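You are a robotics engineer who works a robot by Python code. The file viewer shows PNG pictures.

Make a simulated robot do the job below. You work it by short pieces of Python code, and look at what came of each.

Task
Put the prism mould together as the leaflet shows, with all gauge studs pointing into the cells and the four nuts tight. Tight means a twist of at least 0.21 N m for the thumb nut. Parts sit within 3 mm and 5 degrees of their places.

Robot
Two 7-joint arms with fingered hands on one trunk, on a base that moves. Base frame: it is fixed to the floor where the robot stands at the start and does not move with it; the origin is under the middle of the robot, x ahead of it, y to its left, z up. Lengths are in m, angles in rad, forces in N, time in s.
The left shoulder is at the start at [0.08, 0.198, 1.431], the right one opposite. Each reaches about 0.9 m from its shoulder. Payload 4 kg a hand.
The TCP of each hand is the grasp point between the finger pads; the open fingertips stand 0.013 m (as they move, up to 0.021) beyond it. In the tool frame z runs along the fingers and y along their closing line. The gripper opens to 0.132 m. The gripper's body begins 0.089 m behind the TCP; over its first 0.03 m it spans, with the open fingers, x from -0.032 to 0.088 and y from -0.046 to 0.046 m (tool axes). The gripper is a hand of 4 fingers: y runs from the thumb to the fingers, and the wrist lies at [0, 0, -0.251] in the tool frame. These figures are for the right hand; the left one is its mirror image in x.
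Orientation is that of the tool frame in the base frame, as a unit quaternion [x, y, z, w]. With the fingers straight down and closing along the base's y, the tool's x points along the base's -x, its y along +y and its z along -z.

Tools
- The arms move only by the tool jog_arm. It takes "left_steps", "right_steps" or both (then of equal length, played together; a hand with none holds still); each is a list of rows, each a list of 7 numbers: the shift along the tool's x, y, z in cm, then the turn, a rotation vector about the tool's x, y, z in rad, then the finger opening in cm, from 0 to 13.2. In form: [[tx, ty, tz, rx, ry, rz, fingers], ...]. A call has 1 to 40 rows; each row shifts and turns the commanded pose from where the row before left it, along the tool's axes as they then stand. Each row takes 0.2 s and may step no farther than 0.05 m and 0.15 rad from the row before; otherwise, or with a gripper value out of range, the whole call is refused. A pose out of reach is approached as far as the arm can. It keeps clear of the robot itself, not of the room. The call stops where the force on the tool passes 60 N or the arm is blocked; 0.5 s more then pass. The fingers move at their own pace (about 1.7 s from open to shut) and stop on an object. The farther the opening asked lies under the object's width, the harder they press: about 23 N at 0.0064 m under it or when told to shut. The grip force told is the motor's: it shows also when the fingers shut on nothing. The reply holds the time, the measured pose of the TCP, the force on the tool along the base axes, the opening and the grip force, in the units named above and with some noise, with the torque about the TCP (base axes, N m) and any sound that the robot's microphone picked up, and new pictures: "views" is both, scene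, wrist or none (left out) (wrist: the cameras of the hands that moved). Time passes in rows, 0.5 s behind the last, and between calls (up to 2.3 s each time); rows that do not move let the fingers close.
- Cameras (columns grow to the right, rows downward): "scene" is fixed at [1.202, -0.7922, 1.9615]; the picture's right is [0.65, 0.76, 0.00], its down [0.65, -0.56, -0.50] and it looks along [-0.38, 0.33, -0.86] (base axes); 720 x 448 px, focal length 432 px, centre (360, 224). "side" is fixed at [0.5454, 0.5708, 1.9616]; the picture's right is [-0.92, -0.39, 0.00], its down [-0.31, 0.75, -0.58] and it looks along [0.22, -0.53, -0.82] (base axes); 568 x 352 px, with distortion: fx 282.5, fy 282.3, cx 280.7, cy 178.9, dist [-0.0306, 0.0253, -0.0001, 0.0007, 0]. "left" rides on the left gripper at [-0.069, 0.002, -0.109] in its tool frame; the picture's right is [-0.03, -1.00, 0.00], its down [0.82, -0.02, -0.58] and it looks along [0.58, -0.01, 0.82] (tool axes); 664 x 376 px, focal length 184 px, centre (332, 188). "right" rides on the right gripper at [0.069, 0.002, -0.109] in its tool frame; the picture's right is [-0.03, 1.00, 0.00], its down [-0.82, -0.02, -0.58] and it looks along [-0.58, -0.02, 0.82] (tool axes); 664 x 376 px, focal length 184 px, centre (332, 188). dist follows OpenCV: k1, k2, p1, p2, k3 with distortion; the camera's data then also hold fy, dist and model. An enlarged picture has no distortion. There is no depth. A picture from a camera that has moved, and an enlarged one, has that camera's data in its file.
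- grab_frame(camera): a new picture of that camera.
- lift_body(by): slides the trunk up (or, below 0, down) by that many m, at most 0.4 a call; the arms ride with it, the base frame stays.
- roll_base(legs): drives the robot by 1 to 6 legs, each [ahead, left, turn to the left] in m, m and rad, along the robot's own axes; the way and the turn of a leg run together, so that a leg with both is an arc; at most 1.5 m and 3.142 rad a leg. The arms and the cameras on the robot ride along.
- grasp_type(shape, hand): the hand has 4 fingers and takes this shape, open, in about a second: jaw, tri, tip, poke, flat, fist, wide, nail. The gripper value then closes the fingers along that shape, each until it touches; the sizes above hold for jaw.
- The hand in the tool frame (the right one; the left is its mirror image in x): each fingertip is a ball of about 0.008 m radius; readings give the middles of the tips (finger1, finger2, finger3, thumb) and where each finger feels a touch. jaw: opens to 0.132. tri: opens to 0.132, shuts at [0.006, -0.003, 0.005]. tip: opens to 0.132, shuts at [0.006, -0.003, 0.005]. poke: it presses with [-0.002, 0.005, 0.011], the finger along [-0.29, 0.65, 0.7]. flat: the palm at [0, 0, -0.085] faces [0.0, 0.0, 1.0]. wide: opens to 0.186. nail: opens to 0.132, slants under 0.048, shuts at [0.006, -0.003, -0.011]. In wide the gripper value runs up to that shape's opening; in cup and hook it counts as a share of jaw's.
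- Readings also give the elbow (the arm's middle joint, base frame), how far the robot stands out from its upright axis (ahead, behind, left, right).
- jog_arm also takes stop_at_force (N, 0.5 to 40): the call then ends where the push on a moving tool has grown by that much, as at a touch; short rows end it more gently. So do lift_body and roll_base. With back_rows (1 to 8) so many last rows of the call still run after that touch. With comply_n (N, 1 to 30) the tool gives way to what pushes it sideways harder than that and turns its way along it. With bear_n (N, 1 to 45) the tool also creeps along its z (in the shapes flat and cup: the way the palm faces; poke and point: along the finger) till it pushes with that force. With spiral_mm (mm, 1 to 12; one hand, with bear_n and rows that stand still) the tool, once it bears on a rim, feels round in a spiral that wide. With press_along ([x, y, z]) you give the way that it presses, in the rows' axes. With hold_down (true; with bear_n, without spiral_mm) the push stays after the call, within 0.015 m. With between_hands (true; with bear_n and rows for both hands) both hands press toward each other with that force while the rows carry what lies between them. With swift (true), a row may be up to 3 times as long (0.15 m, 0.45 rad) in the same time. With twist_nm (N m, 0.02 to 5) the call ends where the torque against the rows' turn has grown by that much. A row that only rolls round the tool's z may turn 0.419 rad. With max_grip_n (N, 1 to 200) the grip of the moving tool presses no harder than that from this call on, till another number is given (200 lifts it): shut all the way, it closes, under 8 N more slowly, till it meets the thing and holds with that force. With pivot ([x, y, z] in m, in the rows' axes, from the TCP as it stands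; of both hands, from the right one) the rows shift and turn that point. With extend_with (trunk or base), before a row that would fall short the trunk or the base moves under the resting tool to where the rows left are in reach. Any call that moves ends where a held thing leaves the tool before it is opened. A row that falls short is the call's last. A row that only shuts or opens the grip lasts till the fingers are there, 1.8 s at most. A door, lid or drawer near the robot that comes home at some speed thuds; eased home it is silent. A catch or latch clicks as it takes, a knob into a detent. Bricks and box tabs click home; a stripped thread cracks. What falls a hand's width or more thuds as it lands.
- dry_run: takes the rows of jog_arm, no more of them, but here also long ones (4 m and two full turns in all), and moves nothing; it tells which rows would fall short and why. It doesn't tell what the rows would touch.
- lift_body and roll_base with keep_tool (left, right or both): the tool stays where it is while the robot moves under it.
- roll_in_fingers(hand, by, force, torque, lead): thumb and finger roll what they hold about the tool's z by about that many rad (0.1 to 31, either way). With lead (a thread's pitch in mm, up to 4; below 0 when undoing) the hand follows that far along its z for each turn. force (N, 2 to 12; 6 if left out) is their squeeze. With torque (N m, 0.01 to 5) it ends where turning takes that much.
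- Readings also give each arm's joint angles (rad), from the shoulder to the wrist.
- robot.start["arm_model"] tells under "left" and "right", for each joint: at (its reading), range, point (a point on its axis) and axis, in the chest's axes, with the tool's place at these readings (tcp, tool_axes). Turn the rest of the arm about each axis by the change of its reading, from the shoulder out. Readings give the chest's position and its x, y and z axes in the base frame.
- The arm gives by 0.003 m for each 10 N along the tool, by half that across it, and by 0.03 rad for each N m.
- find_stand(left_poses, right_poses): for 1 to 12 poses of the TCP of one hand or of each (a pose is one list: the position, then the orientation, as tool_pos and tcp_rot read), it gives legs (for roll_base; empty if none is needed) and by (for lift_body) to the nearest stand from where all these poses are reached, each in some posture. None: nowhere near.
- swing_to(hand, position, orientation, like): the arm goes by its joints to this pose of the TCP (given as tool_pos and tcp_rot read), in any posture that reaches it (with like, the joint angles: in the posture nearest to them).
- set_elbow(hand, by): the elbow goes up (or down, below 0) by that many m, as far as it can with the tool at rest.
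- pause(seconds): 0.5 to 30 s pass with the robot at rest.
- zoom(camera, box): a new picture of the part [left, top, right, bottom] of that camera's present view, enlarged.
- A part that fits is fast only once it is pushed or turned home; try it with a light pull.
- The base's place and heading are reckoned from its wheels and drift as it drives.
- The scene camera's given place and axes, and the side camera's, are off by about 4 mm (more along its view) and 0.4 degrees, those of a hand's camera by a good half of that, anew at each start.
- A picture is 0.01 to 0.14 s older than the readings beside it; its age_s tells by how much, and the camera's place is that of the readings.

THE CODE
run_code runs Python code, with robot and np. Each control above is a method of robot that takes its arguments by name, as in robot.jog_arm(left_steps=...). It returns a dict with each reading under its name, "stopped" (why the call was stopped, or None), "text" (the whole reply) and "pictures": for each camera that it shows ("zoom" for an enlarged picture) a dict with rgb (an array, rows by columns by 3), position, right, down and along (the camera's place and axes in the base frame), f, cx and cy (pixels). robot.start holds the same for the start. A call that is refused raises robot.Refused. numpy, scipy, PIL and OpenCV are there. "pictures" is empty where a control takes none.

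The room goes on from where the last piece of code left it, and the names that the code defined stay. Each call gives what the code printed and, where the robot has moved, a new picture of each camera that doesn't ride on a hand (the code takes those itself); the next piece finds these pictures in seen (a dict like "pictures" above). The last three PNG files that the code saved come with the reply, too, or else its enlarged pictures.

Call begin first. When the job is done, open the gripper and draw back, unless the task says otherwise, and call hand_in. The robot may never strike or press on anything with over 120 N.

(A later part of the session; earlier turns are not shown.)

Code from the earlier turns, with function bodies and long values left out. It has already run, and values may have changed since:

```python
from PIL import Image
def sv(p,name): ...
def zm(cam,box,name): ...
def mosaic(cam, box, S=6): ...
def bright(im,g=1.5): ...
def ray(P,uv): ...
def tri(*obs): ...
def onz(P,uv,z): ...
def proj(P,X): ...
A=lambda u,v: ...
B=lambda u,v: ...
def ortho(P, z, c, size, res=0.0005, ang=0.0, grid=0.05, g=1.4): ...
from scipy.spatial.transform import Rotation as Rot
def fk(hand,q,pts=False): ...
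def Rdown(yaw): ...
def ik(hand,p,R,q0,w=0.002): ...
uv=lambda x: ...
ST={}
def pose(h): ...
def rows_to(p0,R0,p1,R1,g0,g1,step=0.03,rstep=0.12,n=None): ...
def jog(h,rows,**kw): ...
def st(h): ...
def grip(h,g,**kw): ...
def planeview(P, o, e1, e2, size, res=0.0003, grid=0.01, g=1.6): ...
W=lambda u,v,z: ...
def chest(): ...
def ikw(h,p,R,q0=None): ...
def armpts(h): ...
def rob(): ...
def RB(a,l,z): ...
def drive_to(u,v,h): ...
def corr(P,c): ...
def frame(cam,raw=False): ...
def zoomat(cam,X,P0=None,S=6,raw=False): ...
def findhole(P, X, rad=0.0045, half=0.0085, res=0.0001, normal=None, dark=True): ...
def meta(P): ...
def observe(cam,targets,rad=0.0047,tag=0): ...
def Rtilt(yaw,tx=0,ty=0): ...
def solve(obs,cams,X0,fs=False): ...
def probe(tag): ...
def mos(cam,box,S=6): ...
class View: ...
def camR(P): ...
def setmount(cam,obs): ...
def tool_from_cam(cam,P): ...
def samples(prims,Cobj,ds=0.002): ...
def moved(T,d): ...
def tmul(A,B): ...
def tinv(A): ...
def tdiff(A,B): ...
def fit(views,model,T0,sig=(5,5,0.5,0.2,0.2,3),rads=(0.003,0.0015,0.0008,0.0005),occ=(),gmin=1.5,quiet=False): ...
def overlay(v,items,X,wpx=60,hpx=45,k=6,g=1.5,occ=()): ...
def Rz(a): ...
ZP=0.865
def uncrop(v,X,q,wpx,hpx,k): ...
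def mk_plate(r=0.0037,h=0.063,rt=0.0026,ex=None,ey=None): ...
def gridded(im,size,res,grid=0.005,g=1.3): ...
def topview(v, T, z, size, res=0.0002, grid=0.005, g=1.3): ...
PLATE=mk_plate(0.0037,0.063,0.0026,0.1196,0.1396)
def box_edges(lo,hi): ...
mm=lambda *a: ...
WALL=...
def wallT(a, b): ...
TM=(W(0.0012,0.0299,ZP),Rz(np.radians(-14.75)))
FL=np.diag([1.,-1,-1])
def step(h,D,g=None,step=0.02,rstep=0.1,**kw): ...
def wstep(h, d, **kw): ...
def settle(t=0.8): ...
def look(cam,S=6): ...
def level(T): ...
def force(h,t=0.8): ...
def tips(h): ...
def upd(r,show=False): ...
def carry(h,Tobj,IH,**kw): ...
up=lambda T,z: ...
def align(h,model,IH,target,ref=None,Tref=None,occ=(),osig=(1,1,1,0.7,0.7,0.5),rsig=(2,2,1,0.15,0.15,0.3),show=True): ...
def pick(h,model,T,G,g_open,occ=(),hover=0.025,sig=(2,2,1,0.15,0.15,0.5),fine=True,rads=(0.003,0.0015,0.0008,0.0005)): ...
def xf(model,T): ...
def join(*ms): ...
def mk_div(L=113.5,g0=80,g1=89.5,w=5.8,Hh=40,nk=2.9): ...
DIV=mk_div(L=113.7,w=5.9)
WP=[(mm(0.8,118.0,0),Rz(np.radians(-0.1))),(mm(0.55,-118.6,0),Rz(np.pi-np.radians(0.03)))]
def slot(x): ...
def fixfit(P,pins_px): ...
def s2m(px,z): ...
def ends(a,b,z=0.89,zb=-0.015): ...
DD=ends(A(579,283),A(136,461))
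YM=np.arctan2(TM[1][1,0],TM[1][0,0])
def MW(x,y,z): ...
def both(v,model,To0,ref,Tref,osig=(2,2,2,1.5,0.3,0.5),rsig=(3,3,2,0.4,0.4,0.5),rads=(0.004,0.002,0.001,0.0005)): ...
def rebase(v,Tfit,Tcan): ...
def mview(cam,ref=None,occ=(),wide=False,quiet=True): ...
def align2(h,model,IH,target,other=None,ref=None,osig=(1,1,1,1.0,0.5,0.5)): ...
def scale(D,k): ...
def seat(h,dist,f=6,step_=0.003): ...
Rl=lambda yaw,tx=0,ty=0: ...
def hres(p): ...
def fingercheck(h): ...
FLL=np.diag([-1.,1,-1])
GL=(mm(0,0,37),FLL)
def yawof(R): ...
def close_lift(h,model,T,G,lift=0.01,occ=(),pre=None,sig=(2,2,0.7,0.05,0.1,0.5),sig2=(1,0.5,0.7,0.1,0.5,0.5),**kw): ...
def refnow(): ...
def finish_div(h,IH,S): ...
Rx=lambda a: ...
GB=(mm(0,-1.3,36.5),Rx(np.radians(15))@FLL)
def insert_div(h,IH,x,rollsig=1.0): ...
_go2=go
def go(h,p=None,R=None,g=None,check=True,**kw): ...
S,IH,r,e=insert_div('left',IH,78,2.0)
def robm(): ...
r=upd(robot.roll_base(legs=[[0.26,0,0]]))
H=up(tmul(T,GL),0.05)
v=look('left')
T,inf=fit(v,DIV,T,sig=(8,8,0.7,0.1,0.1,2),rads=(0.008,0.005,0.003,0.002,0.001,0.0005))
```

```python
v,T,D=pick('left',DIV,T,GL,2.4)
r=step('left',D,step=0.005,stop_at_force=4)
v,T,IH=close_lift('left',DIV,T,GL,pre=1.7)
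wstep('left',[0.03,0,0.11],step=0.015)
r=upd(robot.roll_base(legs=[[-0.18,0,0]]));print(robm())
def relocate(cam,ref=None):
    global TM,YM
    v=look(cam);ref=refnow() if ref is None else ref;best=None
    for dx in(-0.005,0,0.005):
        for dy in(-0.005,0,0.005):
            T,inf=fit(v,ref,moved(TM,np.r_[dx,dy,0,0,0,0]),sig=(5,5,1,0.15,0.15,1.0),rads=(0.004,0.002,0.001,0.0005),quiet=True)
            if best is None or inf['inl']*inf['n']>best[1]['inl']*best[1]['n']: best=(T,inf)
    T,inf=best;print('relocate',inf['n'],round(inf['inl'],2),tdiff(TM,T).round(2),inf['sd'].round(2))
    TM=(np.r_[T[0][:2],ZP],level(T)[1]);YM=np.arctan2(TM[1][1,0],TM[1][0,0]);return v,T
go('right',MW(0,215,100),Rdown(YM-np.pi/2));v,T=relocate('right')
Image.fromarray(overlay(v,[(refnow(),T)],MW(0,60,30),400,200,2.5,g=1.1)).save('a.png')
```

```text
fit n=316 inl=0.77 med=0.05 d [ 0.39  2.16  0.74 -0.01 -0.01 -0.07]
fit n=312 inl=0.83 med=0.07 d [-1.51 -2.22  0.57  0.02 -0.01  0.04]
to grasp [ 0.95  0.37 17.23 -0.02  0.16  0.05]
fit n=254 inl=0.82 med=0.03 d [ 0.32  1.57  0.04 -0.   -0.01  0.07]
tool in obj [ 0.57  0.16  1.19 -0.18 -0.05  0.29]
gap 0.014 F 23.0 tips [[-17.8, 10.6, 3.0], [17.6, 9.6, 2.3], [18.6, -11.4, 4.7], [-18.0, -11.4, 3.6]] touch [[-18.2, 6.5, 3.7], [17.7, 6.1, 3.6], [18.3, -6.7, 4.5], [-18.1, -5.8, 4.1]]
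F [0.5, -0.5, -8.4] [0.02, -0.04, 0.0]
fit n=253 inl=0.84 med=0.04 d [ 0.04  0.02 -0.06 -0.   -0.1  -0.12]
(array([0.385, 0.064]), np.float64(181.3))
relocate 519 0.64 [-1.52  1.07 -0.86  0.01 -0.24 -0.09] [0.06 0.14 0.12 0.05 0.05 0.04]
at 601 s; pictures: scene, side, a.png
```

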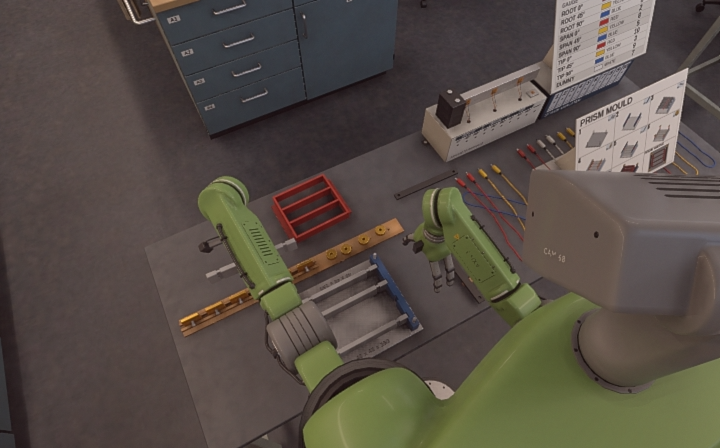

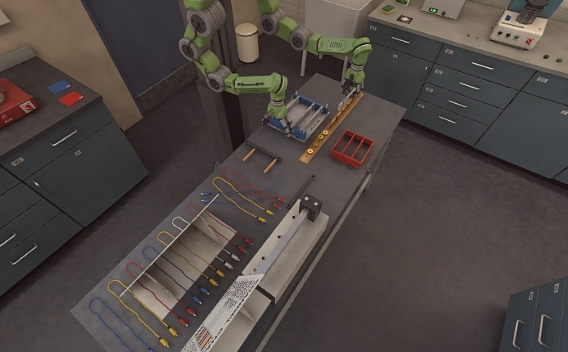

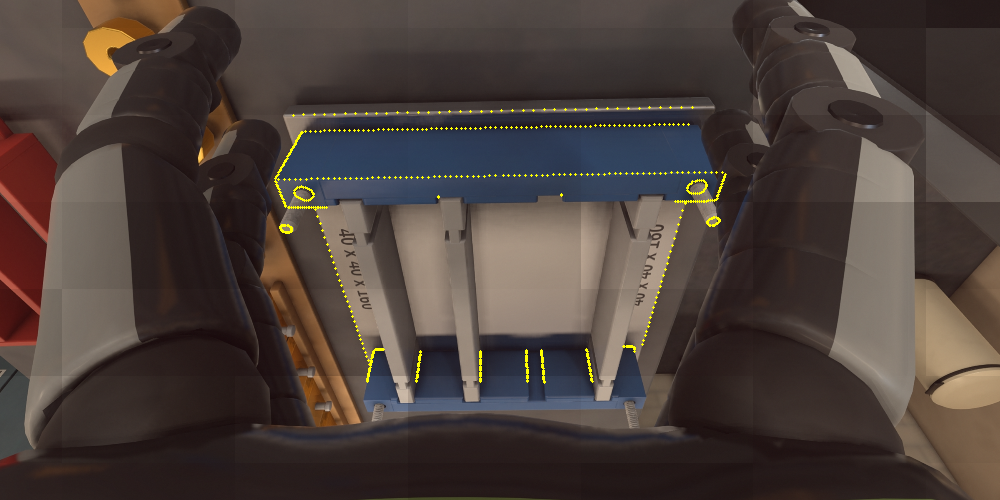

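```python
go('left',MW(-100,-60,130),None)
S,IH,r,e=insert_div('left',IH,26)
if not r['stopped'] and e[2]<36: finish_div('left',IH,S)
```

```text
STOPPED: stopped in row 4 (right hand): the arm was blocked (arm near the robot's body); the commanded pose is now the measured one
right p [ 1.0072 -0.2752  0.9836] uv [0.0318 0.3056] yaw -104.70 z [ 0.0009 -0.0044 -1.    ] F [0.0, 0.7, -0.4] T [0.0, 0.0, 0.02] gap 0.1297 0.1 q [0.087, -0.721, 1.11, 1.583, 2.086, 2.597, -1.122]
Traceback (most recent call last):
  File "code65", line 2, in <module>
    S,IH,r,e=insert_div('left',IH,26)
             ~~~~~~~~~~^^^^^^^^^^^^^^
  File "code61", line 6, in insert_div
    go(o,MW(min(x,55),sg*300,125),Rdown(YM-np.pi/2),g=13.2);go(o,MW(min(x,55),sg*215,85),Rdown(YM-np.pi/2))
    ~~^^^^^^^^^^^^^^^^^^^^^^^^^^^^^^^^^^^^^^^^^^^^^^^^^^^^^
  File "code62", line 5, in go
    if check and (e>0.009 or a>2): st(h);raise RuntimeError('fell short by %.4f m %.1f deg'%(e,a))
                                         ^^^^^^^^^^^^^^^^^^^^^^^^^^^^^^^^^^^^^^^^^^^^^^^^^^^^^^^^^
RuntimeError: fell short by 0.0259 m 0.3 deg
at 606 s; pictures: scene, side
```

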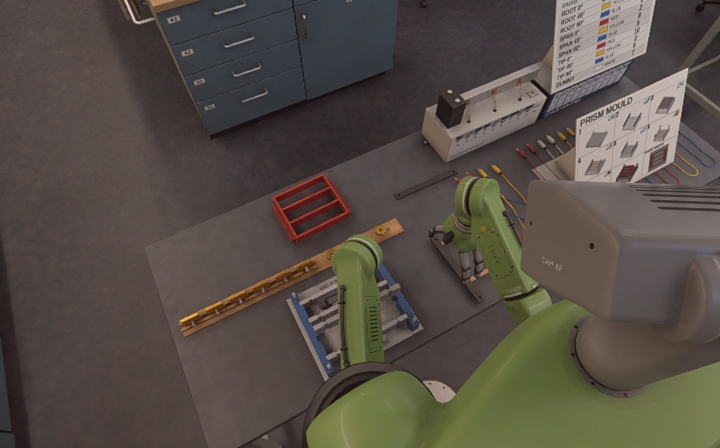

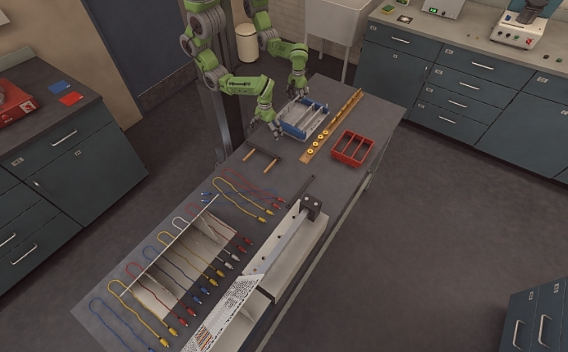

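```python
go('right',MW(5,215,85),Rdown(YM-np.pi/2))
def insert_div2(h,IH,x,rollsig=1.0):
    S=slot(x);S=S if h=='right' else (S[0],S[1]@Rz(np.pi));o='left' if h=='right' else 'right';sg=1 if h=='left' else -1
    carry(h,tmul(TM,up(S,0.052)),IH,step=0.01,stop_at_force=4)
    for i in range(4):
        vs,To,D,IH=align2(h,DIV,IH,up(S,0.0435),o,refnow(),osig=(1,1,1,rollsig,0.5,0.5));e=tdiff(tmul(TM,up(S,0.0435)),To)
        if i and abs(e[0])<0.6 and abs(e[1])+abs(e[5])*2<0.9 and abs(e[3])<0.6: break
        step(h,scale(D,1 if i==0 else 0.6))
    r=seat(h,0.012,5,0.001)
    vs,To,D,IH=align2(h,DIV,IH,S,o,refnow())
    Image.fromarray(overlay(vs[1],[(DIV,To),(refnow(),TM)],MW(x,sg*110,50),80,70,6,g=1.1)).save('a.png')
    return S,IH,r,tdiff(tmul(TM,S),To)
S,IH,r,e=insert_div2('left',IH,26)
if not r['stopped'] and e[2]<36: finish_div('left',IH,S)
```

```text
left ref n84 0.82 [-0.4  1.  -0.7  0.  -0.  -0.1] sd [0.16 0.46 0.1 ]
  right ref n457 0.69 [ 0.8 -0.4 -0.6 -0.1 -0.  -0.2] sd [0.08 0.16 0.04]
  obj n480 0.76 [ 0.02 -0.67 -0.49 -1.06 -0.16 -0.34]  ERR [ 0.86  0.11  8.47 -1.26 -0.09 -0.29]
  left ref n73 0.96 [-0.3  1.6 -0.2  0.1  0.  -0.2] sd [0.18 0.44 0.11]
  right ref n450 0.68 [ 0.8 -0.5 -0.7 -0.1 -0.  -0.2] sd [0.08 0.15 0.05]
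  obj n490 0.83 [ 0.17  0.18 -0.75  0.32 -0.28  0.02]  ERR [ 0.27  0.65 -0.53  0.31 -0.42  0.29]
  left ref n86 0.74 [-0.8  1.6 -0.6 -0.  -0.1 -0. ] sd [0.17 0.55 0.12]
  right ref n452 0.64 [ 0.8 -0.3 -0.7  0.1 -0.  -0.2] sd [0.08 0.15 0.04]
  obj n505 0.67 [-0.54 -0.39 -0.25 -0.45 -0.02  0.16]  ERR [ 0.73 -0.24 -0.47  0.01  0.06 -0.22]
  left ref n84 0.93 [-0.2  0.2 -0.2 -0.   0.  -0.2] sd [0.14 0.45 0.09]
  right ref n452 0.66 [ 0.8 -0.3 -0.6  0.  -0.  -0.2] sd [0.08 0.15 0.04]
  obj n504 0.75 [-0.34  0.29 -0.02  0.59  0.2   0.01]  ERR [-1.48 -0.07 -0.7   0.18  0.19  0.13]
seat dz -11.0 [ 0.2 -0.3 -7.2] [ 0.  -0.5 -7.8]
  left ref n72 0.96 [-0.2  1.8 -0.4  0.   0.  -0.2] sd [0.2  0.47 0.12]
  right ref n452 0.72 [ 0.9  0.1 -0.6 -0.   0.  -0.2] sd [0.08 0.16 0.04]
  obj n507 0.76 [-0.03  0.08 -0.51  0.08  0.06 -0.03]  ERR [-0.65 -0.17 30.48  0.32  0.26  0.11]
STOPPED: stopped in row 12 (left hand): the force on the tool changed by as much as was asked; the commanded pose now lies on the row's line, as far along as the tool got
seat dz -31.6 [ 0.6  0.2 -8.5] [-0.5  0.4 -7.1]
  left ref n81 0.80 [ 1.3  1.1 -0.5  0.1  0.1 -0.4] sd [0.21 0.82 0.11]
  right ref n440 0.68 [ 0.9  0.1 -0.6 -0.1  0.1 -0.2] sd [0.09 0.18 0.04]
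  obj n478 0.78 [ 0.08  0.38  0.33  0.05 -0.14 -0.2 ]  ERR [-0.42  0.51 -0.1   0.53 -0.08  0.16]
(array([-2.2,  0.7, -6.3]), array([-0.03,  0.02,  0.05]))
at 630 s; pictures: scene, side, a.png
```

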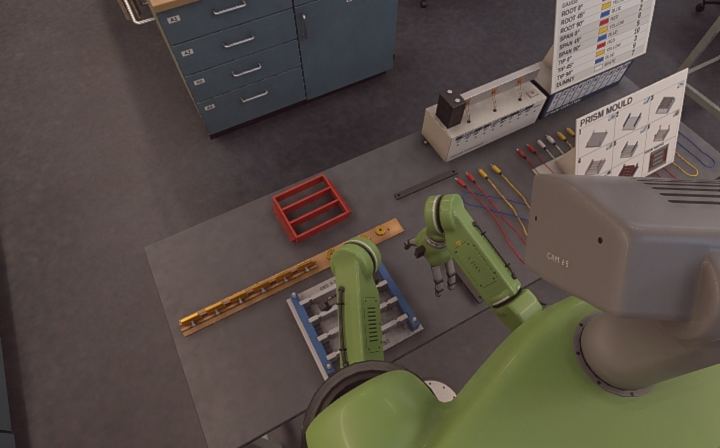

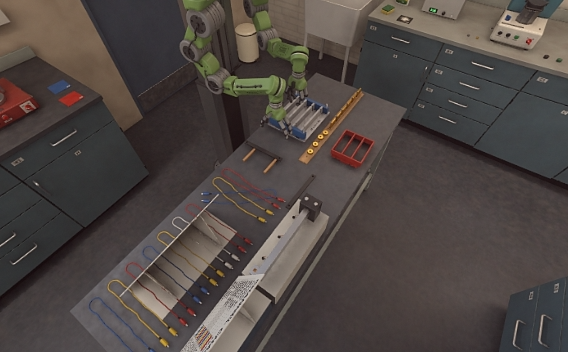

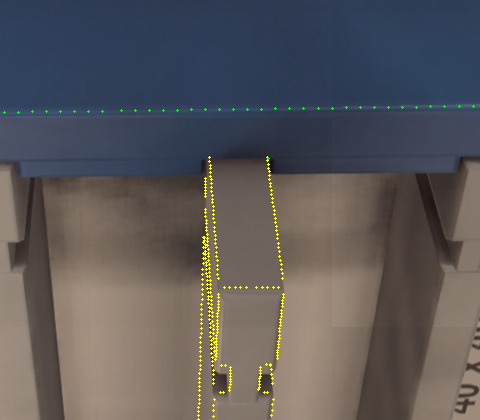

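```python
go('right',MW(-30,250,130),Rdown(YM-np.pi/2))
DP=[slot(x) for x in(-78,-26,26,78)]
def mk_ref(extra=()): return join(PLATE,xf(WALL,WP[0]),xf(WALL,WP[1]),*[xf(DIV,(p[0],p[1])) for p in DP],*extra)
def snap(m,T): # axis-aligned boxes for a nearly square pose
    o=xf(m,T);a=np.round(np.arctan2(T[1][1,0],T[1][0,0])/(np.pi/2))*np.pi/2;o['boxes']=xf(m,(T[0],Rz(a)))['boxes'];return o
def mk_ref(extra=()): return join(PLATE,snap(WALL,WP[0]),snap(WALL,WP[1]),*[snap(DIV,p) for p in DP],*extra)
REF=mk_ref();RES=[]
for (x,y,z,yw) in[(0,-70,105,-90),(-20,60,110,90)]:
    go('left',MW(x,y,z),Rdown(YM+np.radians(yw)),g=10);settle();v=mview('left',REF);row=[]
    for m,p in [(WALL,WP[0]),(WALL,WP[1])]+[(DIV,p) for p in DP]:
        T,inf=fit(v,m,tmul(TM,p),sig=(1,1,0.3,0.5,0.1,0.3),occ=[(TM,REF['boxes'])],rads=(0.002,0.001,0.0005));row.append(inf['d'])
    RES.append(row)
Image.fromarray(overlay(v,[(REF,TM)],MW(0,0,30),500,290,2,g=1.1)).save('a.png')
go('left',MW(-160,-170,90),Rdown(YM),g=10);v=look('left')
Image.fromarray(bright(v.crop(MW(-187,-150,10),330,130,4)[0],1.3)).save('b.png')
```

```text
left ref n2524 0.67 [ 0.8  0.1  0.1  0.1  0.1 -0.3] sd [0.02 0.03 0.01]
fit n=288 inl=0.62 med=0.18 d [ 0.1   0.39 -0.03 -0.28 -0.02  0.08]
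fit n=301 inl=0.91 med=0.03 d [ 0.13  0.    0.01 -0.09  0.01 -0.01]
fit n=405 inl=0.65 med=0.17 d [-0.06  0.05 -0.11  0.25  0.02  0.1 ]
fit n=477 inl=0.77 med=0.09 d [ 0.61  0.28  0.05  0.15 -0.    0.09]
fit n=477 inl=0.84 med=0.07 d [ 0.68 -0.26  0.04 -0.31  0.01  0.03]
fit n=398 inl=0.72 med=0.13 d [ 0.13  0.01 -0.01  0.01 -0.02  0.01]
  left ref n2537 0.67 [-0.3 -0.1  1.7 -0.3 -0.2 -0.1] sd [0.03 0.03 0.01]
fit n=322 inl=0.93 med=0.07 d [-0.13  0.06  0.02 -0.02 -0.02  0.02]
fit n=275 inl=0.72 med=0.10 d [ 0.01  0.28 -0.14 -0.04  0.    0.04]
fit n=447 inl=0.81 med=0.06 d [-1.7   0.58 -0.11  1.02 -0.03 -0.01]
fit n=511 inl=0.86 med=0.05 d [-0.4  -0.14 -0.07 -0.29 -0.03 -0.01]
fit n=419 inl=0.88 med=0.07 d [-0.48 -0.51 -0.21 -0.69 -0.06 -0.03]
fit n=310 inl=0.59 med=0.09 d [-1.46 -0.17 -0.06 -0.34 -0.03 -0.13]
at 644 s; pictures: scene, side, a.png, b.png
```

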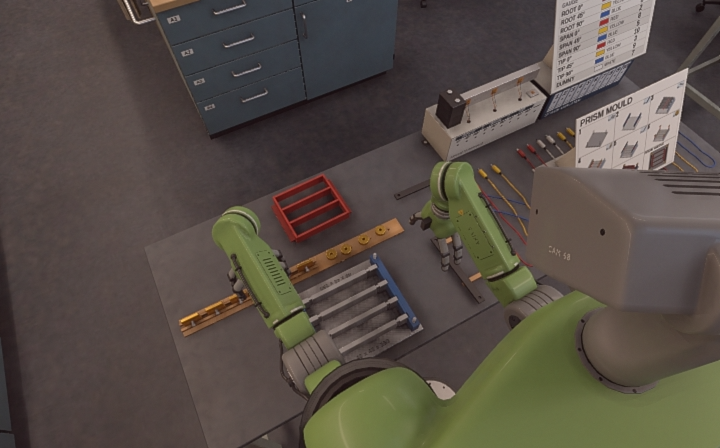

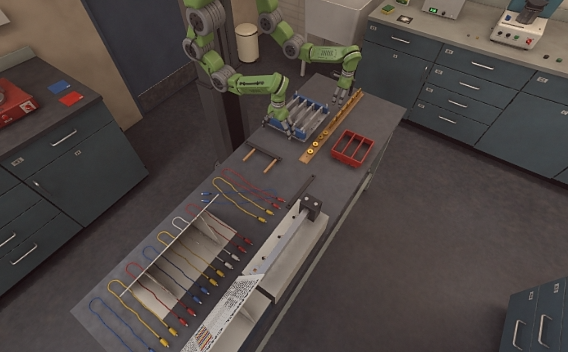

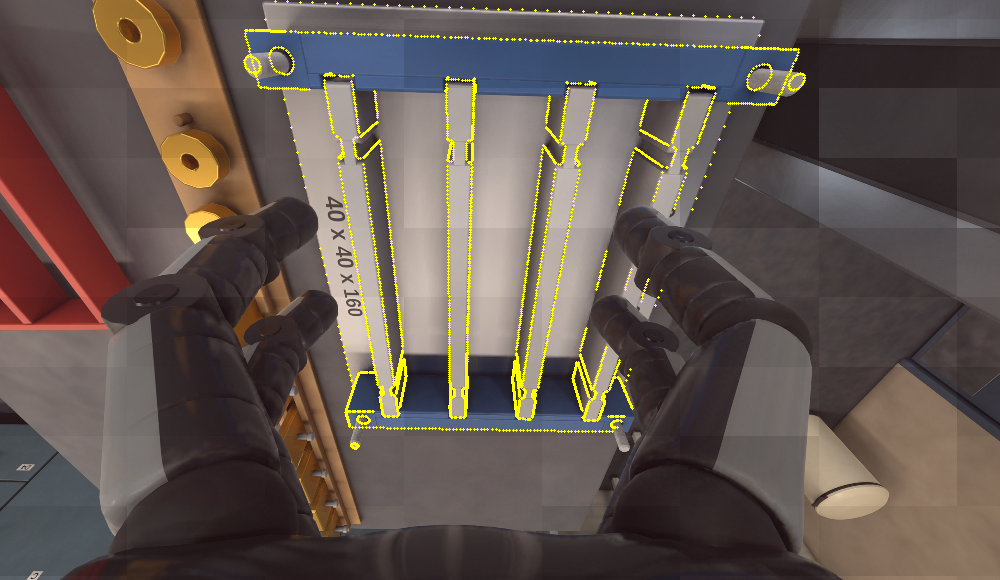

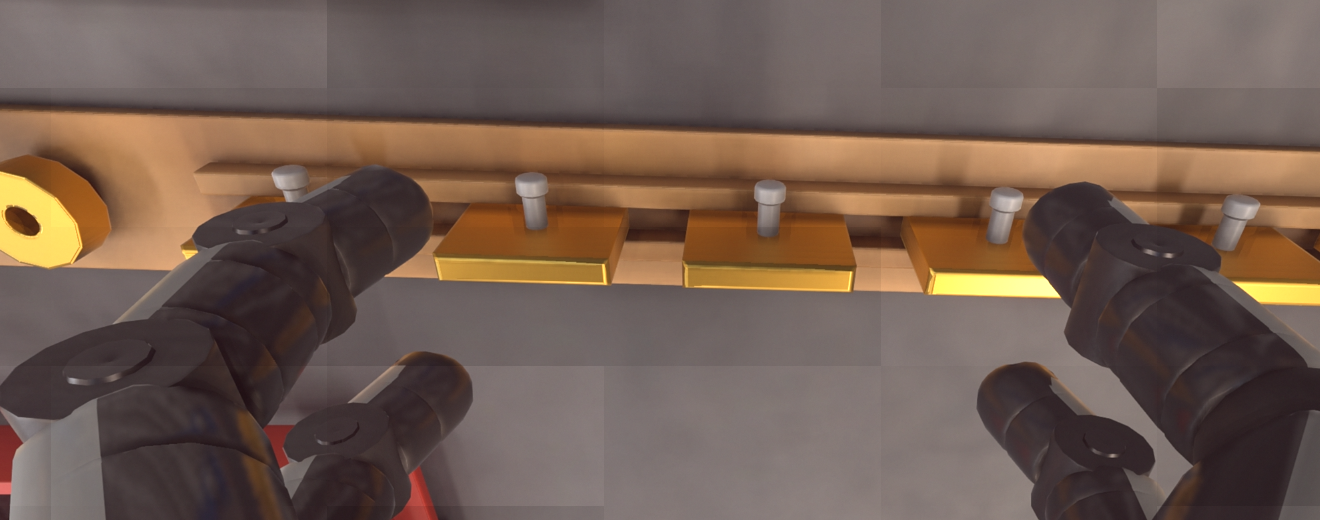

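```python
c0=proj(v.P,MW(-187,-150,10));un=lambda q:c0+np.array(q)/4-[165,65]
for z in (0.892,0.894,0.896):
    print(z,[(TM[1].T@(onz(v.P,un(q),z)-TM[0])*1000).round(1)[:2].tolist() for q in[(683,262),(856,266),(684,287),(854,291)]])
P1=dict(v.P);q1=[un(q) for q in[(683,262),(856,266),(684,287),(854,291),(769,188),(690,210),(846,213)]]
go('left',MW(-190,-260,90),Rdown(YM-np.pi/2),g=10);v2=look('left')
X=onz(P1,un((770,276)),0.894);c2=proj(v2.P,X)
Image.fromarray(bright(v2.crop(X,110,150,6)[0],1.3)).save('b.png')
```

```text
0.892 [[-178.7, -158.0], [-178.7, -203.6], [-186.2, -158.1], [-186.2, -203.9]]
0.894 [[-177.7, -158.2], [-177.6, -203.2], [-185.1, -158.3], [-185.1, -203.6]]
0.896 [[-176.7, -158.3], [-176.6, -202.9], [-184.0, -158.4], [-184.0, -203.2]]
at 649 s; pictures: scene, side, b.png
```

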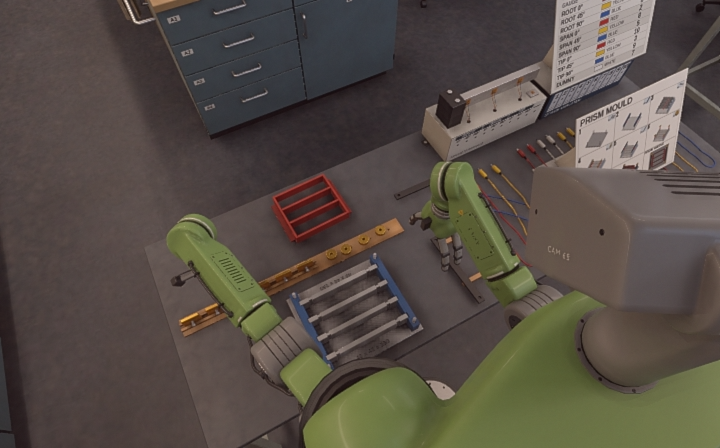

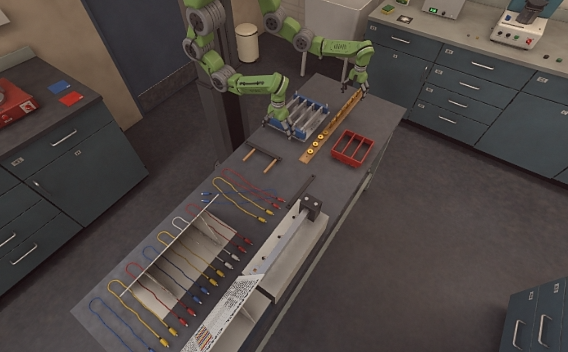

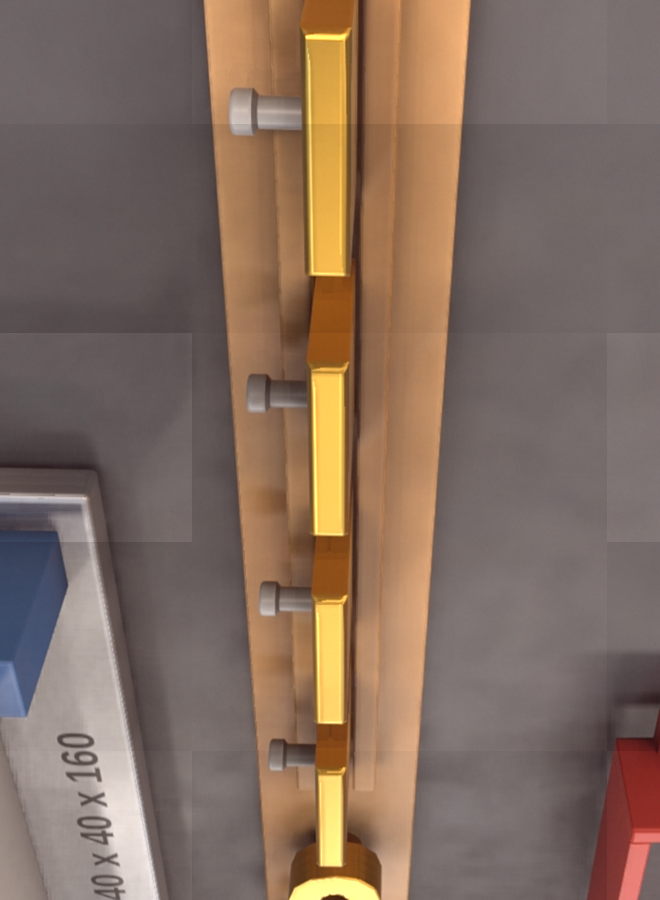

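```python
un2=lambda q:c2+np.array(q)/6-[55,75]
toM=lambda X:(TM[1].T@(X-TM[0])*1000).round(1)
print(toM(tri((P1,un((855,278))),(v2.P,un2((330,366))))[0]),toM(tri((P1,un((683,275))),(v2.P,un2((330,535))))[0]),'stud',toM(tri((P1,un((769,190))),(v2.P,un2((255,393))))[0]))
def mk_sp(w=22.4,t=3.9,Hh=40,st=True):
    m=dict(boxes=[(mm(-w,-t,0),mm(w,t,Hh))],prims=[])
    for sy in(1,-1):
        for z in(0,Hh): m['prims']+=[('seg',mm(-w+1,sy*t,z),mm(w-1,sy*t,z))]
        for sx in(1,-1): m['prims']+=[('seg',mm(sx*w,sy*t,1),mm(sx*w,sy*t,Hh-1))]
    for sx in(1,-1):
        for z in(0,Hh): m['prims']+=[('seg',mm(sx*w,-t+0.7,z),mm(sx*w,t-0.7,z))]*3
    if st: m['prims']+=[('cyl',mm(0,t+1,20),mm(0,t+10,20),0.003)]*2+[('cyl',mm(0,t+12,20),mm(0,t+14.5,20),0.004)]*2
    return m
SP=mk_sp();SPT=[]
RAIL=[(mm(-300,4.5,0),mm(300,11,8)),(mm(-300,-11,0),mm(300,-4.5,8))]
for k in range(6):
    T=tmul(TM,(mm(-181.4,-181+(2-k)*64,-11),Rz(-np.pi/2)));SPT.append(T)
for k in range(6):
    try:
        T,inf=fit(v2,SP,SPT[k],sig=(4,2,2,2,0.1,1),occ=[(t,SP['boxes']) for j,t in enumerate(SPT) if j!=k]+[(SPT[k],RAIL)]);print(k,toM(T[0]));SPT[k]=T
    except Exception as ex: print(k,'not seen')
Image.fromarray(overlay(v2,[(SP,t) for t in SPT],X,110,150,6,g=1.1)).save('b.png')
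```

```text
[-181.1 -203.1   29.8] [-181.  -158.1   30.1] stud [-164.5 -180.6   10.8]
fit n=156 inl=0.67 med=0.11 d [-4.14 -0.43  0.81 -1.19  0.   -0.09]
0 [-181.8  -48.9  -10.2]
fit n=161 inl=0.91 med=0.08 d [-1.66  0.62  1.37  1.05  0.01 -0.44]
1 [-180.8 -115.3   -9.6]
fit n=168 inl=0.82 med=0.06 d [-1.05  0.36  0.76  1.1  -0.   -0.53]
2 [-181.  -179.9  -10.2]
fit n=179 inl=0.83 med=0.07 d [-0.16  0.03  0.18  1.2  -0.01 -0.45]
3 [-181.4 -244.8  -10.8]
fit n=158 inl=0.79 med=0.06 d [ 0.9   1.91 -1.08  1.95 -0.    0.15]
4 [-179.5 -309.9  -12.1]
fit n=66 inl=0.74 med=0.17 d [ 1.59 -0.55  0.72 -0.37  0.01  0.17]
5 [-181.9 -374.6  -10.3]
at 649 s; pictures: b.png
```

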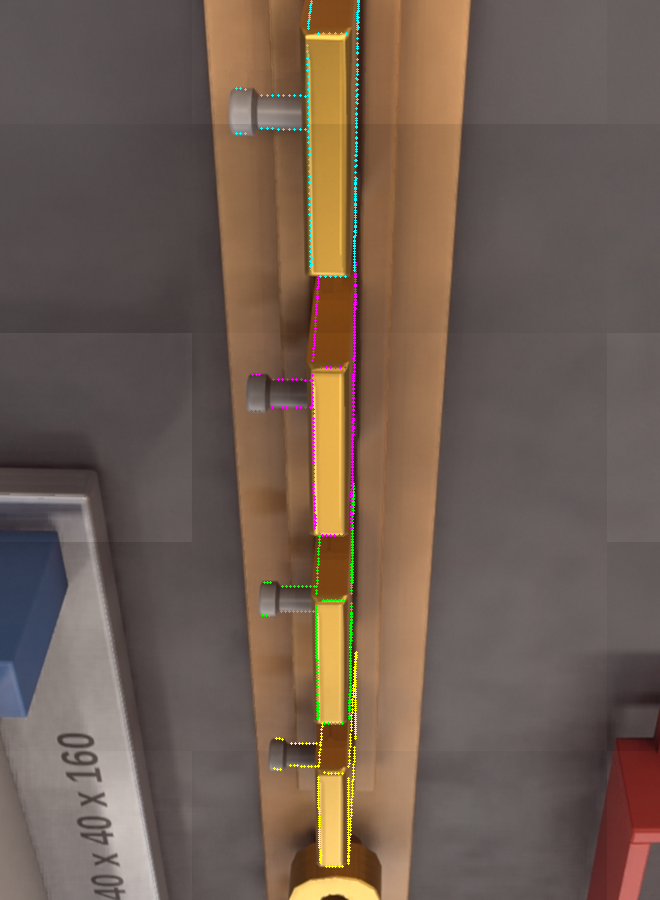

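```python
SP=mk_sp(t=4.0)
SPT=[(mm(-181,-50-65*k,-10),Rz(-np.pi/2)) for k in range(6)];INRACK=set(range(6));SPP=[]
DP=[(p[0]+mm(-dy,dx,0),p[1]) for p,(dx,dy) in zip(DP,[(-0.5,0.2),(0.1,0.1),(0.1,-0.3),(-0.4,0)])]
REF=mk_ref()
def sp_slot(c,side):
    x=(DP[c][0][0]+DP[c+1][0][0])/2;y=(DP[c][0][1]+DP[c+1][0][1])/2+side*0.08475
    return np.array([x,y,0]),Rz(0 if side<0 else np.pi)
def sp_pick(k,side):
    Gs=(mm(0,0,40),FLL if side<0 else FL);T=tmul(TM,SPT[k]);INRACK.discard(k)
    oc=[(tmul(TM,SPT[j]),SP['boxes']) for j in INRACK]+[(T,RAIL)]
    H=up(tmul(T,Gs),0.075);p=pose('left')[0]
    if p[2]<0.965: wstep('left',[0,0,0.97-p[2]])
    go('left',H[0],H[1],g=2.2)
    v,T,D=pick('left',SP,T,Gs,2.2,occ=oc,sig=(3,2,0.7,1.0,0.1,1))
    r=step('left',D,step=0.005,stop_at_force=4);assert not r['stopped']
    v,T,IH=close_lift('left',SP,T,Gs,pre=1.4,occ=oc,sig=(2,2,0.5,1,0.2,1),sig2=(1,0.5,0.5,0.7,0.7,0.7),lift=0.014)
    print('IH',tdiff(Gs,tinv(IH)).round(2));wstep('left',[0,0,0.065],step=0.015);return v,T,IH
def sp_hover(IH,c,side):
    S=sp_slot(c,side)
    carry('left',tmul(TM,up(S,0.072)),IH,step=0.025);carry('left',tmul(TM,up(S,0.050)),IH,step=0.01,stop_at_force=3)
    for i in range(5):
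        vs,To,D,IH=align2('left',SP,IH,up(S,0.0435),None,REF,osig=(0.7,0.5,0.5,0.7,0.7,0.7));e=tdiff(tmul(TM,up(S,0.0435)),To)
        if i and abs(e[0])<0.5 and abs(e[1])<0.5 and abs(e[3])<0.8: break
        step('left',scale(D,1 if i==0 else 0.6))
    return S,IH,vs[0],To
go('right',MW(-70,310,130),Rdown(YM-np.pi/2))
v,T,IH=sp_pick(0,-1)
im1=overlay(v,[(SP,T)],v.Tt[0]+v.Tt[1]@mm(-10,0,10),110,130,4,g=1.2)
S,IH,v,To=sp_hover(IH,0,-1)
Image.fromarray(np.hstack([im1,overlay(v,[(SP,To),(REF,TM)],v.Tt[0]+v.Tt[1]@mm(-10,0,10),160,130,4,g=1.2)])).save('a.png')
```

```text
fit n=135 inl=0.76 med=0.15 d [ 2.7   0.85 -0.29 -0.02 -0.01  1.03]
fit n=143 inl=0.88 med=0.13 d [-0.41 -0.38 -0.12 -0.56  0.   -0.92]
to grasp [ 0.1   1.16 18.23 -0.08 -0.02  1.18]
fit n=54 inl=0.89 med=0.09 d [-0.12  0.13  0.14  0.44 -0.01  0.31]
tool in obj [-0.59  0.28  2.15  0.27  0.01  0.22]
gap 0.0039 F 23.2 tips [[-17.4, 8.9, 5.3], [18.6, 8.9, 5.1], [17.8, -7.7, 5.8], [-17.8, -7.9, 4.0]] touch [[-18.1, 4.9, 5.0], [18.2, 4.6, 4.5], [18.4, -3.2, 4.6], [-17.9, -3.7, 3.7]]
F [-0.2, -1.1, -1.0] [0.01, -0.04, 0.03]
fit n=54 inl=0.81 med=0.10 d [ 0.05  0.07  0.13  0.06 -0.13  0.1 ]
IH [-0.62  0.25  2.28  0.33  0.14  0.32]
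  left ref n1543 0.73 [ 1.   1.1 -1.  -0.1  0.2 -0.2] sd [0.03 0.05 0.02]
  obj n56 0.84 [ 0.02  0.13 -0.08 -0.54  0.07 -0.17]  ERR [-0.73 -1.69  6.07 -0.36 -0.27 -0.14]
  left ref n1524 0.74 [ 1.1  0.2 -0.1 -0.   0.2 -0.2] sd [0.03 0.05 0.01]
  obj n53 0.83 [-0.08 -0.04 -0.   -0.11  0.01 -0.1 ]  ERR [-0.05  0.32  0.76 -0.29  0.21  0.31]
at 671 s; pictures: scene, side, a.png
```

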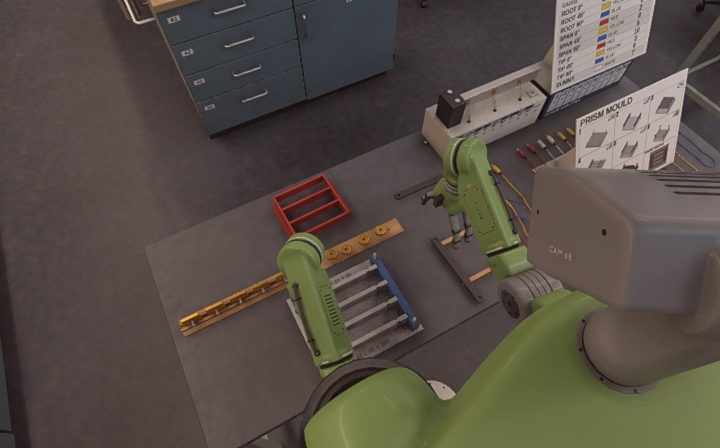

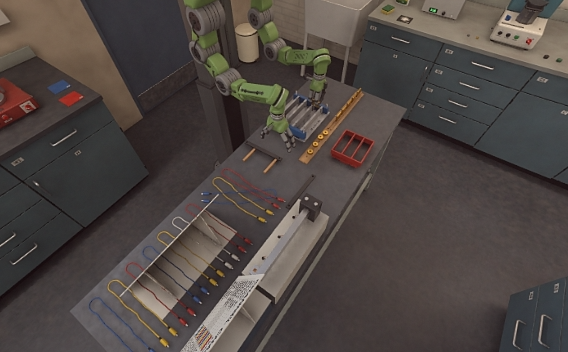

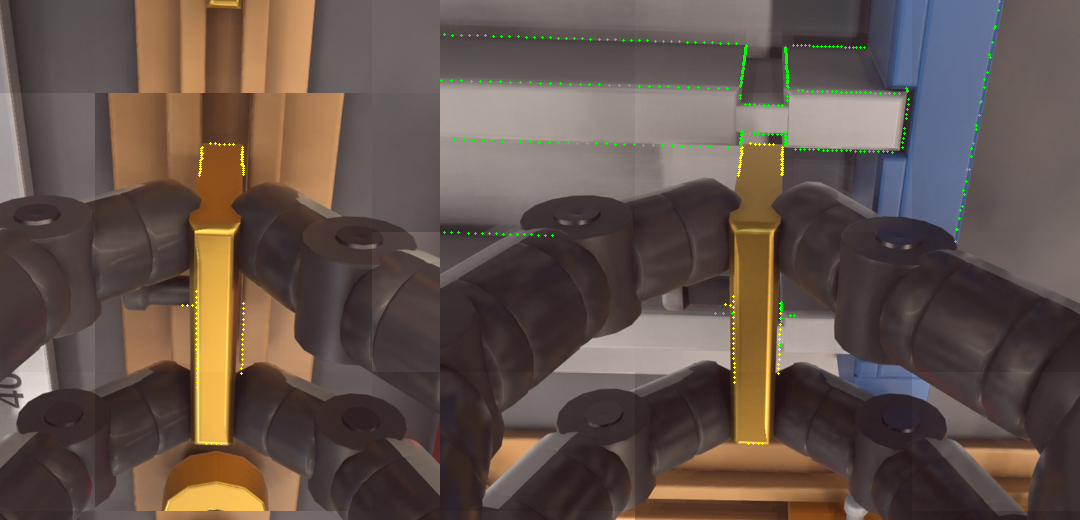

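```python
def sp_drop(S,IH):
    r=seat('left',0.010,4,0.001)
    if r['stopped']: return False
    vs,To,D,IH=align2('left',SP,IH,S,None,REF,osig=(0.7,0.5,0.5,0.7,0.7,0.7));dz=tdiff(tmul(TM,S),To)[2]
    depth=40-tinv(IH)[0][2]*1000+13
    r=seat('left',(dz-depth-1.0)/1000,4,0.002);tips('left')
    grip('left',1.0);grip('left',1.3);grip('left',1.9);wstep('left',[0,0,0.04])
    v=(settle(),mview('left',REF))[1]
    T,inf=fit(v,SP,tmul(TM,S),sig=(1,1,3,1,1,1),occ=[(TM,REF['boxes'])])
    Image.fromarray(overlay(v,[(SP,T),(REF,TM)],tmul(TM,S)[0]+[0,0,0.03],120,100,5,g=1.2)).save('a.png')
    SPP.append(S);return True
print(sp_drop(S,IH))
```

```text
seat dz -10.0 [ 0.   0.2 -0.6] [-2.   0.   0.4]
  left ref n1472 0.69 [ 0.9  1.4  0.4 -0.2  0.1 -0.2] sd [0.03 0.05 0.01]
  obj n52 0.98 [-0.17 -0.01  0.21 -0.63 -0.09  0.16]  ERR [-0.6   0.36 33.47 -0.75  0.23  0.54]
seat dz -17.9 [-1.2  1.3  0.5] [-1.1 -1.9 -1.5]
gap 0.0039 F 23.3 tips [[-17.4, 8.9, 5.3], [18.6, 8.9, 5.1], [17.8, -7.7, 5.8], [-17.8, -7.9, 4.0]] touch [[-17.7, 5.3, 5.3], [17.8, 4.1, 4.2], [18.9, -3.8, 4.9], [-18.0, -2.8, 4.3]]
  left ref n1635 0.74 [ 1.6  0.  -0.6  0.1  0.4 -0.3] sd [0.03 0.05 0.02]
fit n=96 inl=0.64 med=0.09 d [ 0.22 -0.36  0.53  0.49  0.6   0.55]
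True
at 684 s; pictures: scene, side, a.png
```

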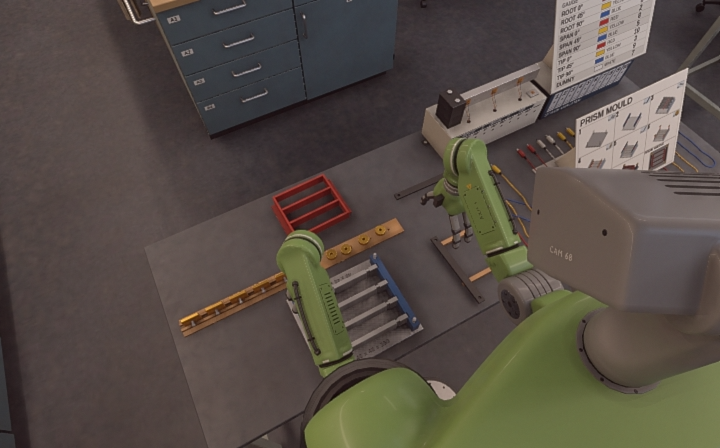

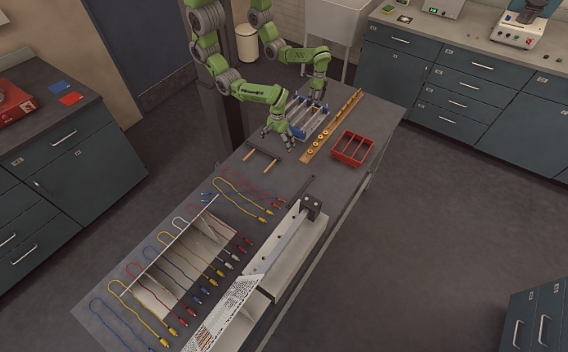

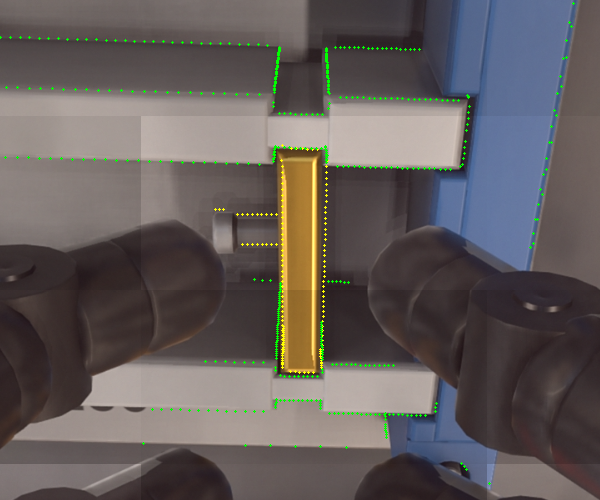

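```python
import io,contextlib
def quietly(f,*a,keep=('STOP','ERR','seat','IH','tight','sound'),**k):
    b=io.StringIO()
    try:
        with contextlib.redirect_stdout(b): return f(*a,**k)
    finally:
        L=b.getvalue().split('\n');print('\n'.join(l for i,l in enumerate(L) if any(w in l for w in keep) or i>=len(L)-2).strip())
def sp_all(k,c,side):
    v,T,IH=sp_pick(k,side);S,IH,v,To=sp_hover(IH,c,side);G_['sp']=(S,IH)
    assert sp_drop(S,IH),'plate did not enter'
    return np.array(Image.open('a.png').resize((420,350)))
G_={};ims=[]
for k,c,side in[(1,0,1),(2,1,1)]:
    ims.append(quietly(sp_all,k,c,side));print('---')
Image.fromarray(np.hstack(ims)).save('a.png')
```

```text
IH [-0.02  0.74  2.33 -0.   -0.1  -0.21]
  obj n47 0.30 [-0.33 -0.27 -0.05  0.32 -0.04 -0.  ]  ERR [ 0.59 -0.02  8.05  0.7  -0.    0.22]
  obj n47 0.30 [-0.33  0.04 -0.05 -0.02 -0.04 -0.04]  ERR [-0.04 -0.2  -0.75 -0.07 -0.04 -0.3 ]
STOPPED: stopped in row 9 (left hand): the force on the tool changed by as much as was asked; the commanded pose now lies on the row's line, as far along as the tool got
seat dz -3.2 [-0.6 -0.1 -1.1] [ 0.6  0.3 -1.5]
Traceback (most recent call last):
  File "code72", line 14, in <module>
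    ims.append(quietly(sp_all,k,c,side));print('---')
               ~~~~~~~^^^^^^^^^^^^^^^^^
  File "code72", line 5, in quietly
    with contextlib.redirect_stdout(b): return f(*a,**k)
                                               ~^^^^^^^^
  File "code72", line 10, in sp_all
    assert sp_drop(S,IH),'plate did not enter'
           ~~~~~~~^^^^^^
AssertionError: plate did not enter
at 711 s; pictures: scene, side, 3550_zoom.png, 3551_zoom.png, 3552_zoom.png
```

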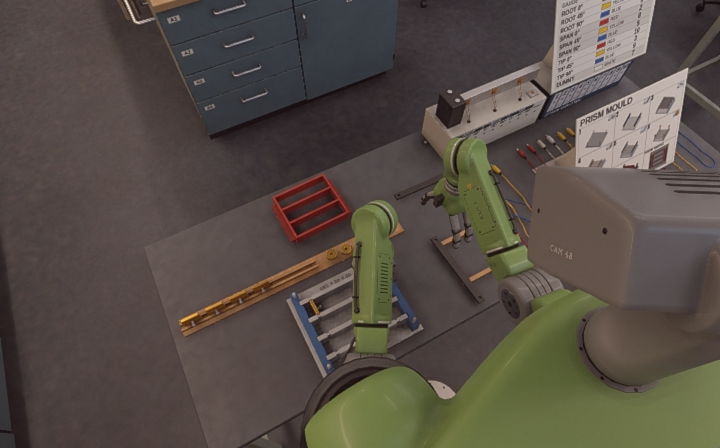

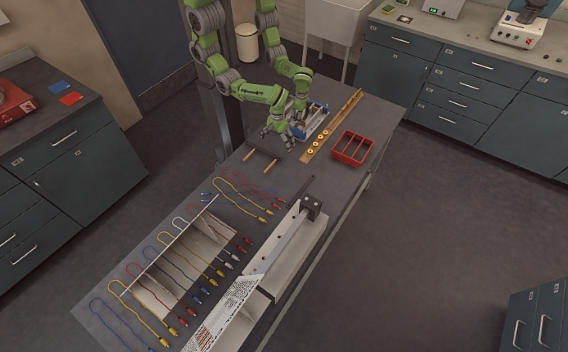

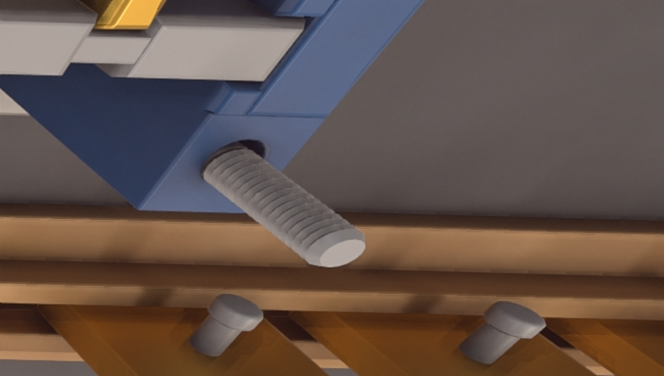

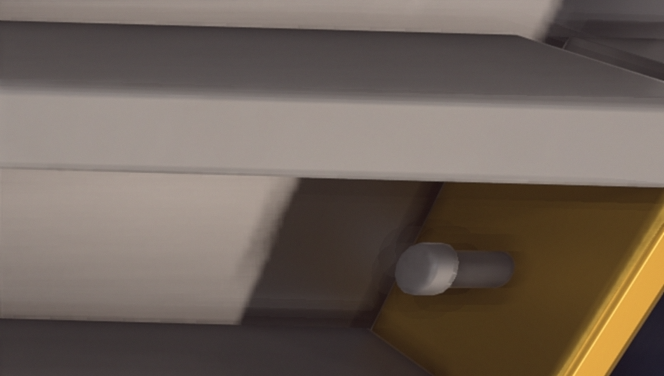

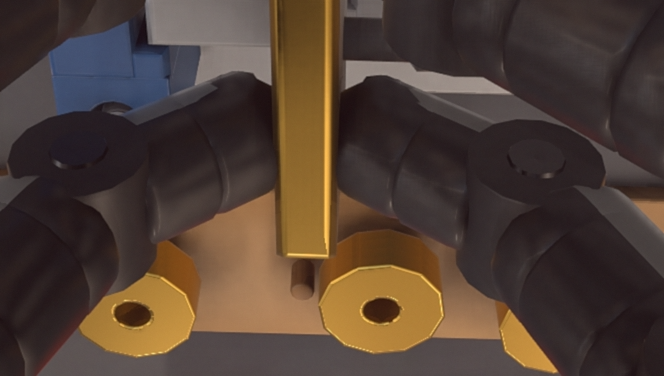

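```python
S,IH=G_['sp'];tips('left')
vs,To,D,IH2=align2('left',SP,IH,up(S,0.0435),None,REF,osig=(0.7,0.5,0.5,0.7,0.7,0.7));v=vs[0]
Image.fromarray(overlay(v,[(SP,To),(REF,TM)],v.Tt[0]+v.Tt[1]@mm(-10,0,10),110,130,6,g=1.3)).save('a.png')
```

```text
gap 0.0037 F 22.4 tips [[-17.8, 6.6, 3.2], [17.8, 9.7, 3.9], [18.1, -9.8, 3.3], [-18.1, -3.3, 2.9]] touch [None, [17.9, 3.6, 4.1], [18.3, -4.9, 3.7], None]
  left ref n1484 0.73 [-0.1  0.3  1.7  0.3  0.  -0.3] sd [0.03 0.05 0.02]
  obj n38 0.37 [ 0.01  0.04  0.    0.02 -0.   -0.05]  ERR [-0.59 -0.85 -5.2  -0.09 -0.05 -0.37]
at 712 s; pictures: scene, side, a.png
```

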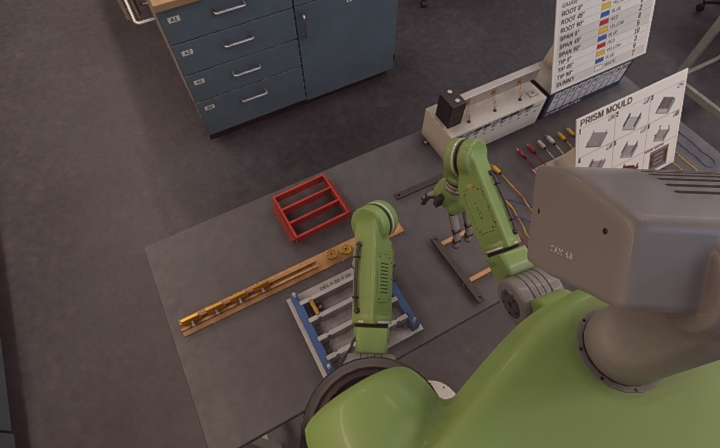

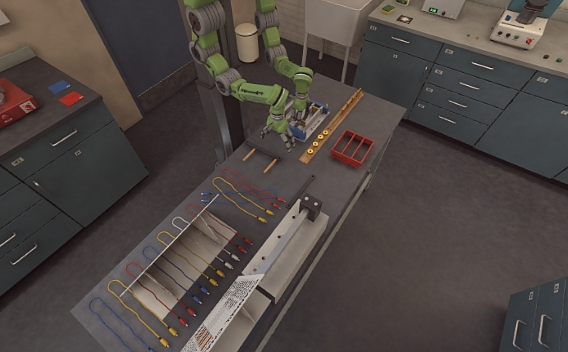

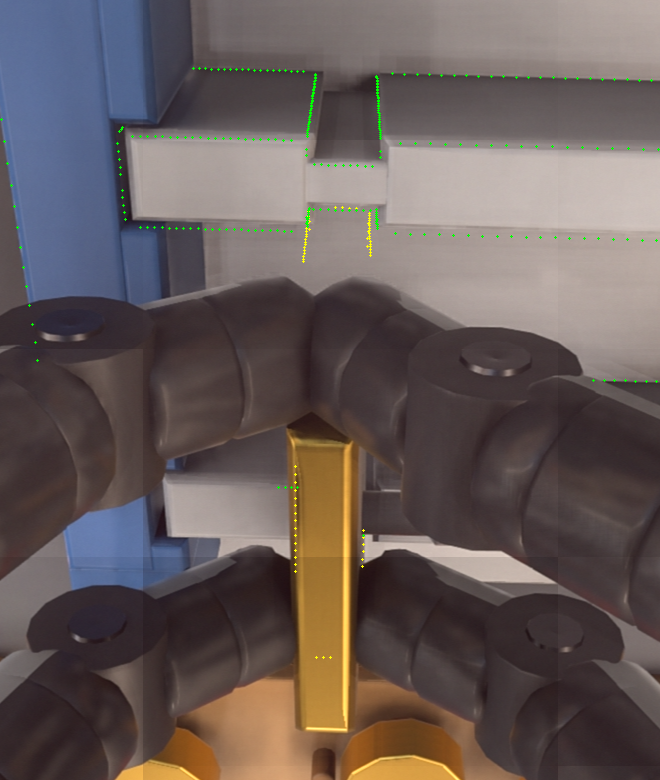

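```python
wstep('left',[0,0,0.012],step=0.004)
go('right',MW(-60,235,85),Rdown(YM-np.pi/2))
settle();vl=mview('left',REF);vr=mview('right',REF)
Tt=vl.Tt;size=((-0.05,0.04),(-0.02,0.06))
im=gridded(vr.plane(Tt[0]+Tt[1]@mm(0,4*np.sign((vr.C-Tt[0])@Tt[1][:,1]),0),Tt[1][:,0],Tt[1][:,2],size,0.00012),size,0.00012,0.01,1.5)
Image.fromarray(im).save('a.png')
```

```text
left ref n1564 0.70 [-0.3 -0.1  0.5  0.4  0.1 -0.3] sd [0.03 0.05 0.02]
  right ref n949 0.55 [ 0.1  1.4  0.2 -0.2 -0.2 -0.2] sd [0.04 0.18 0.03]
at 714 s; pictures: scene, side, a.png
```

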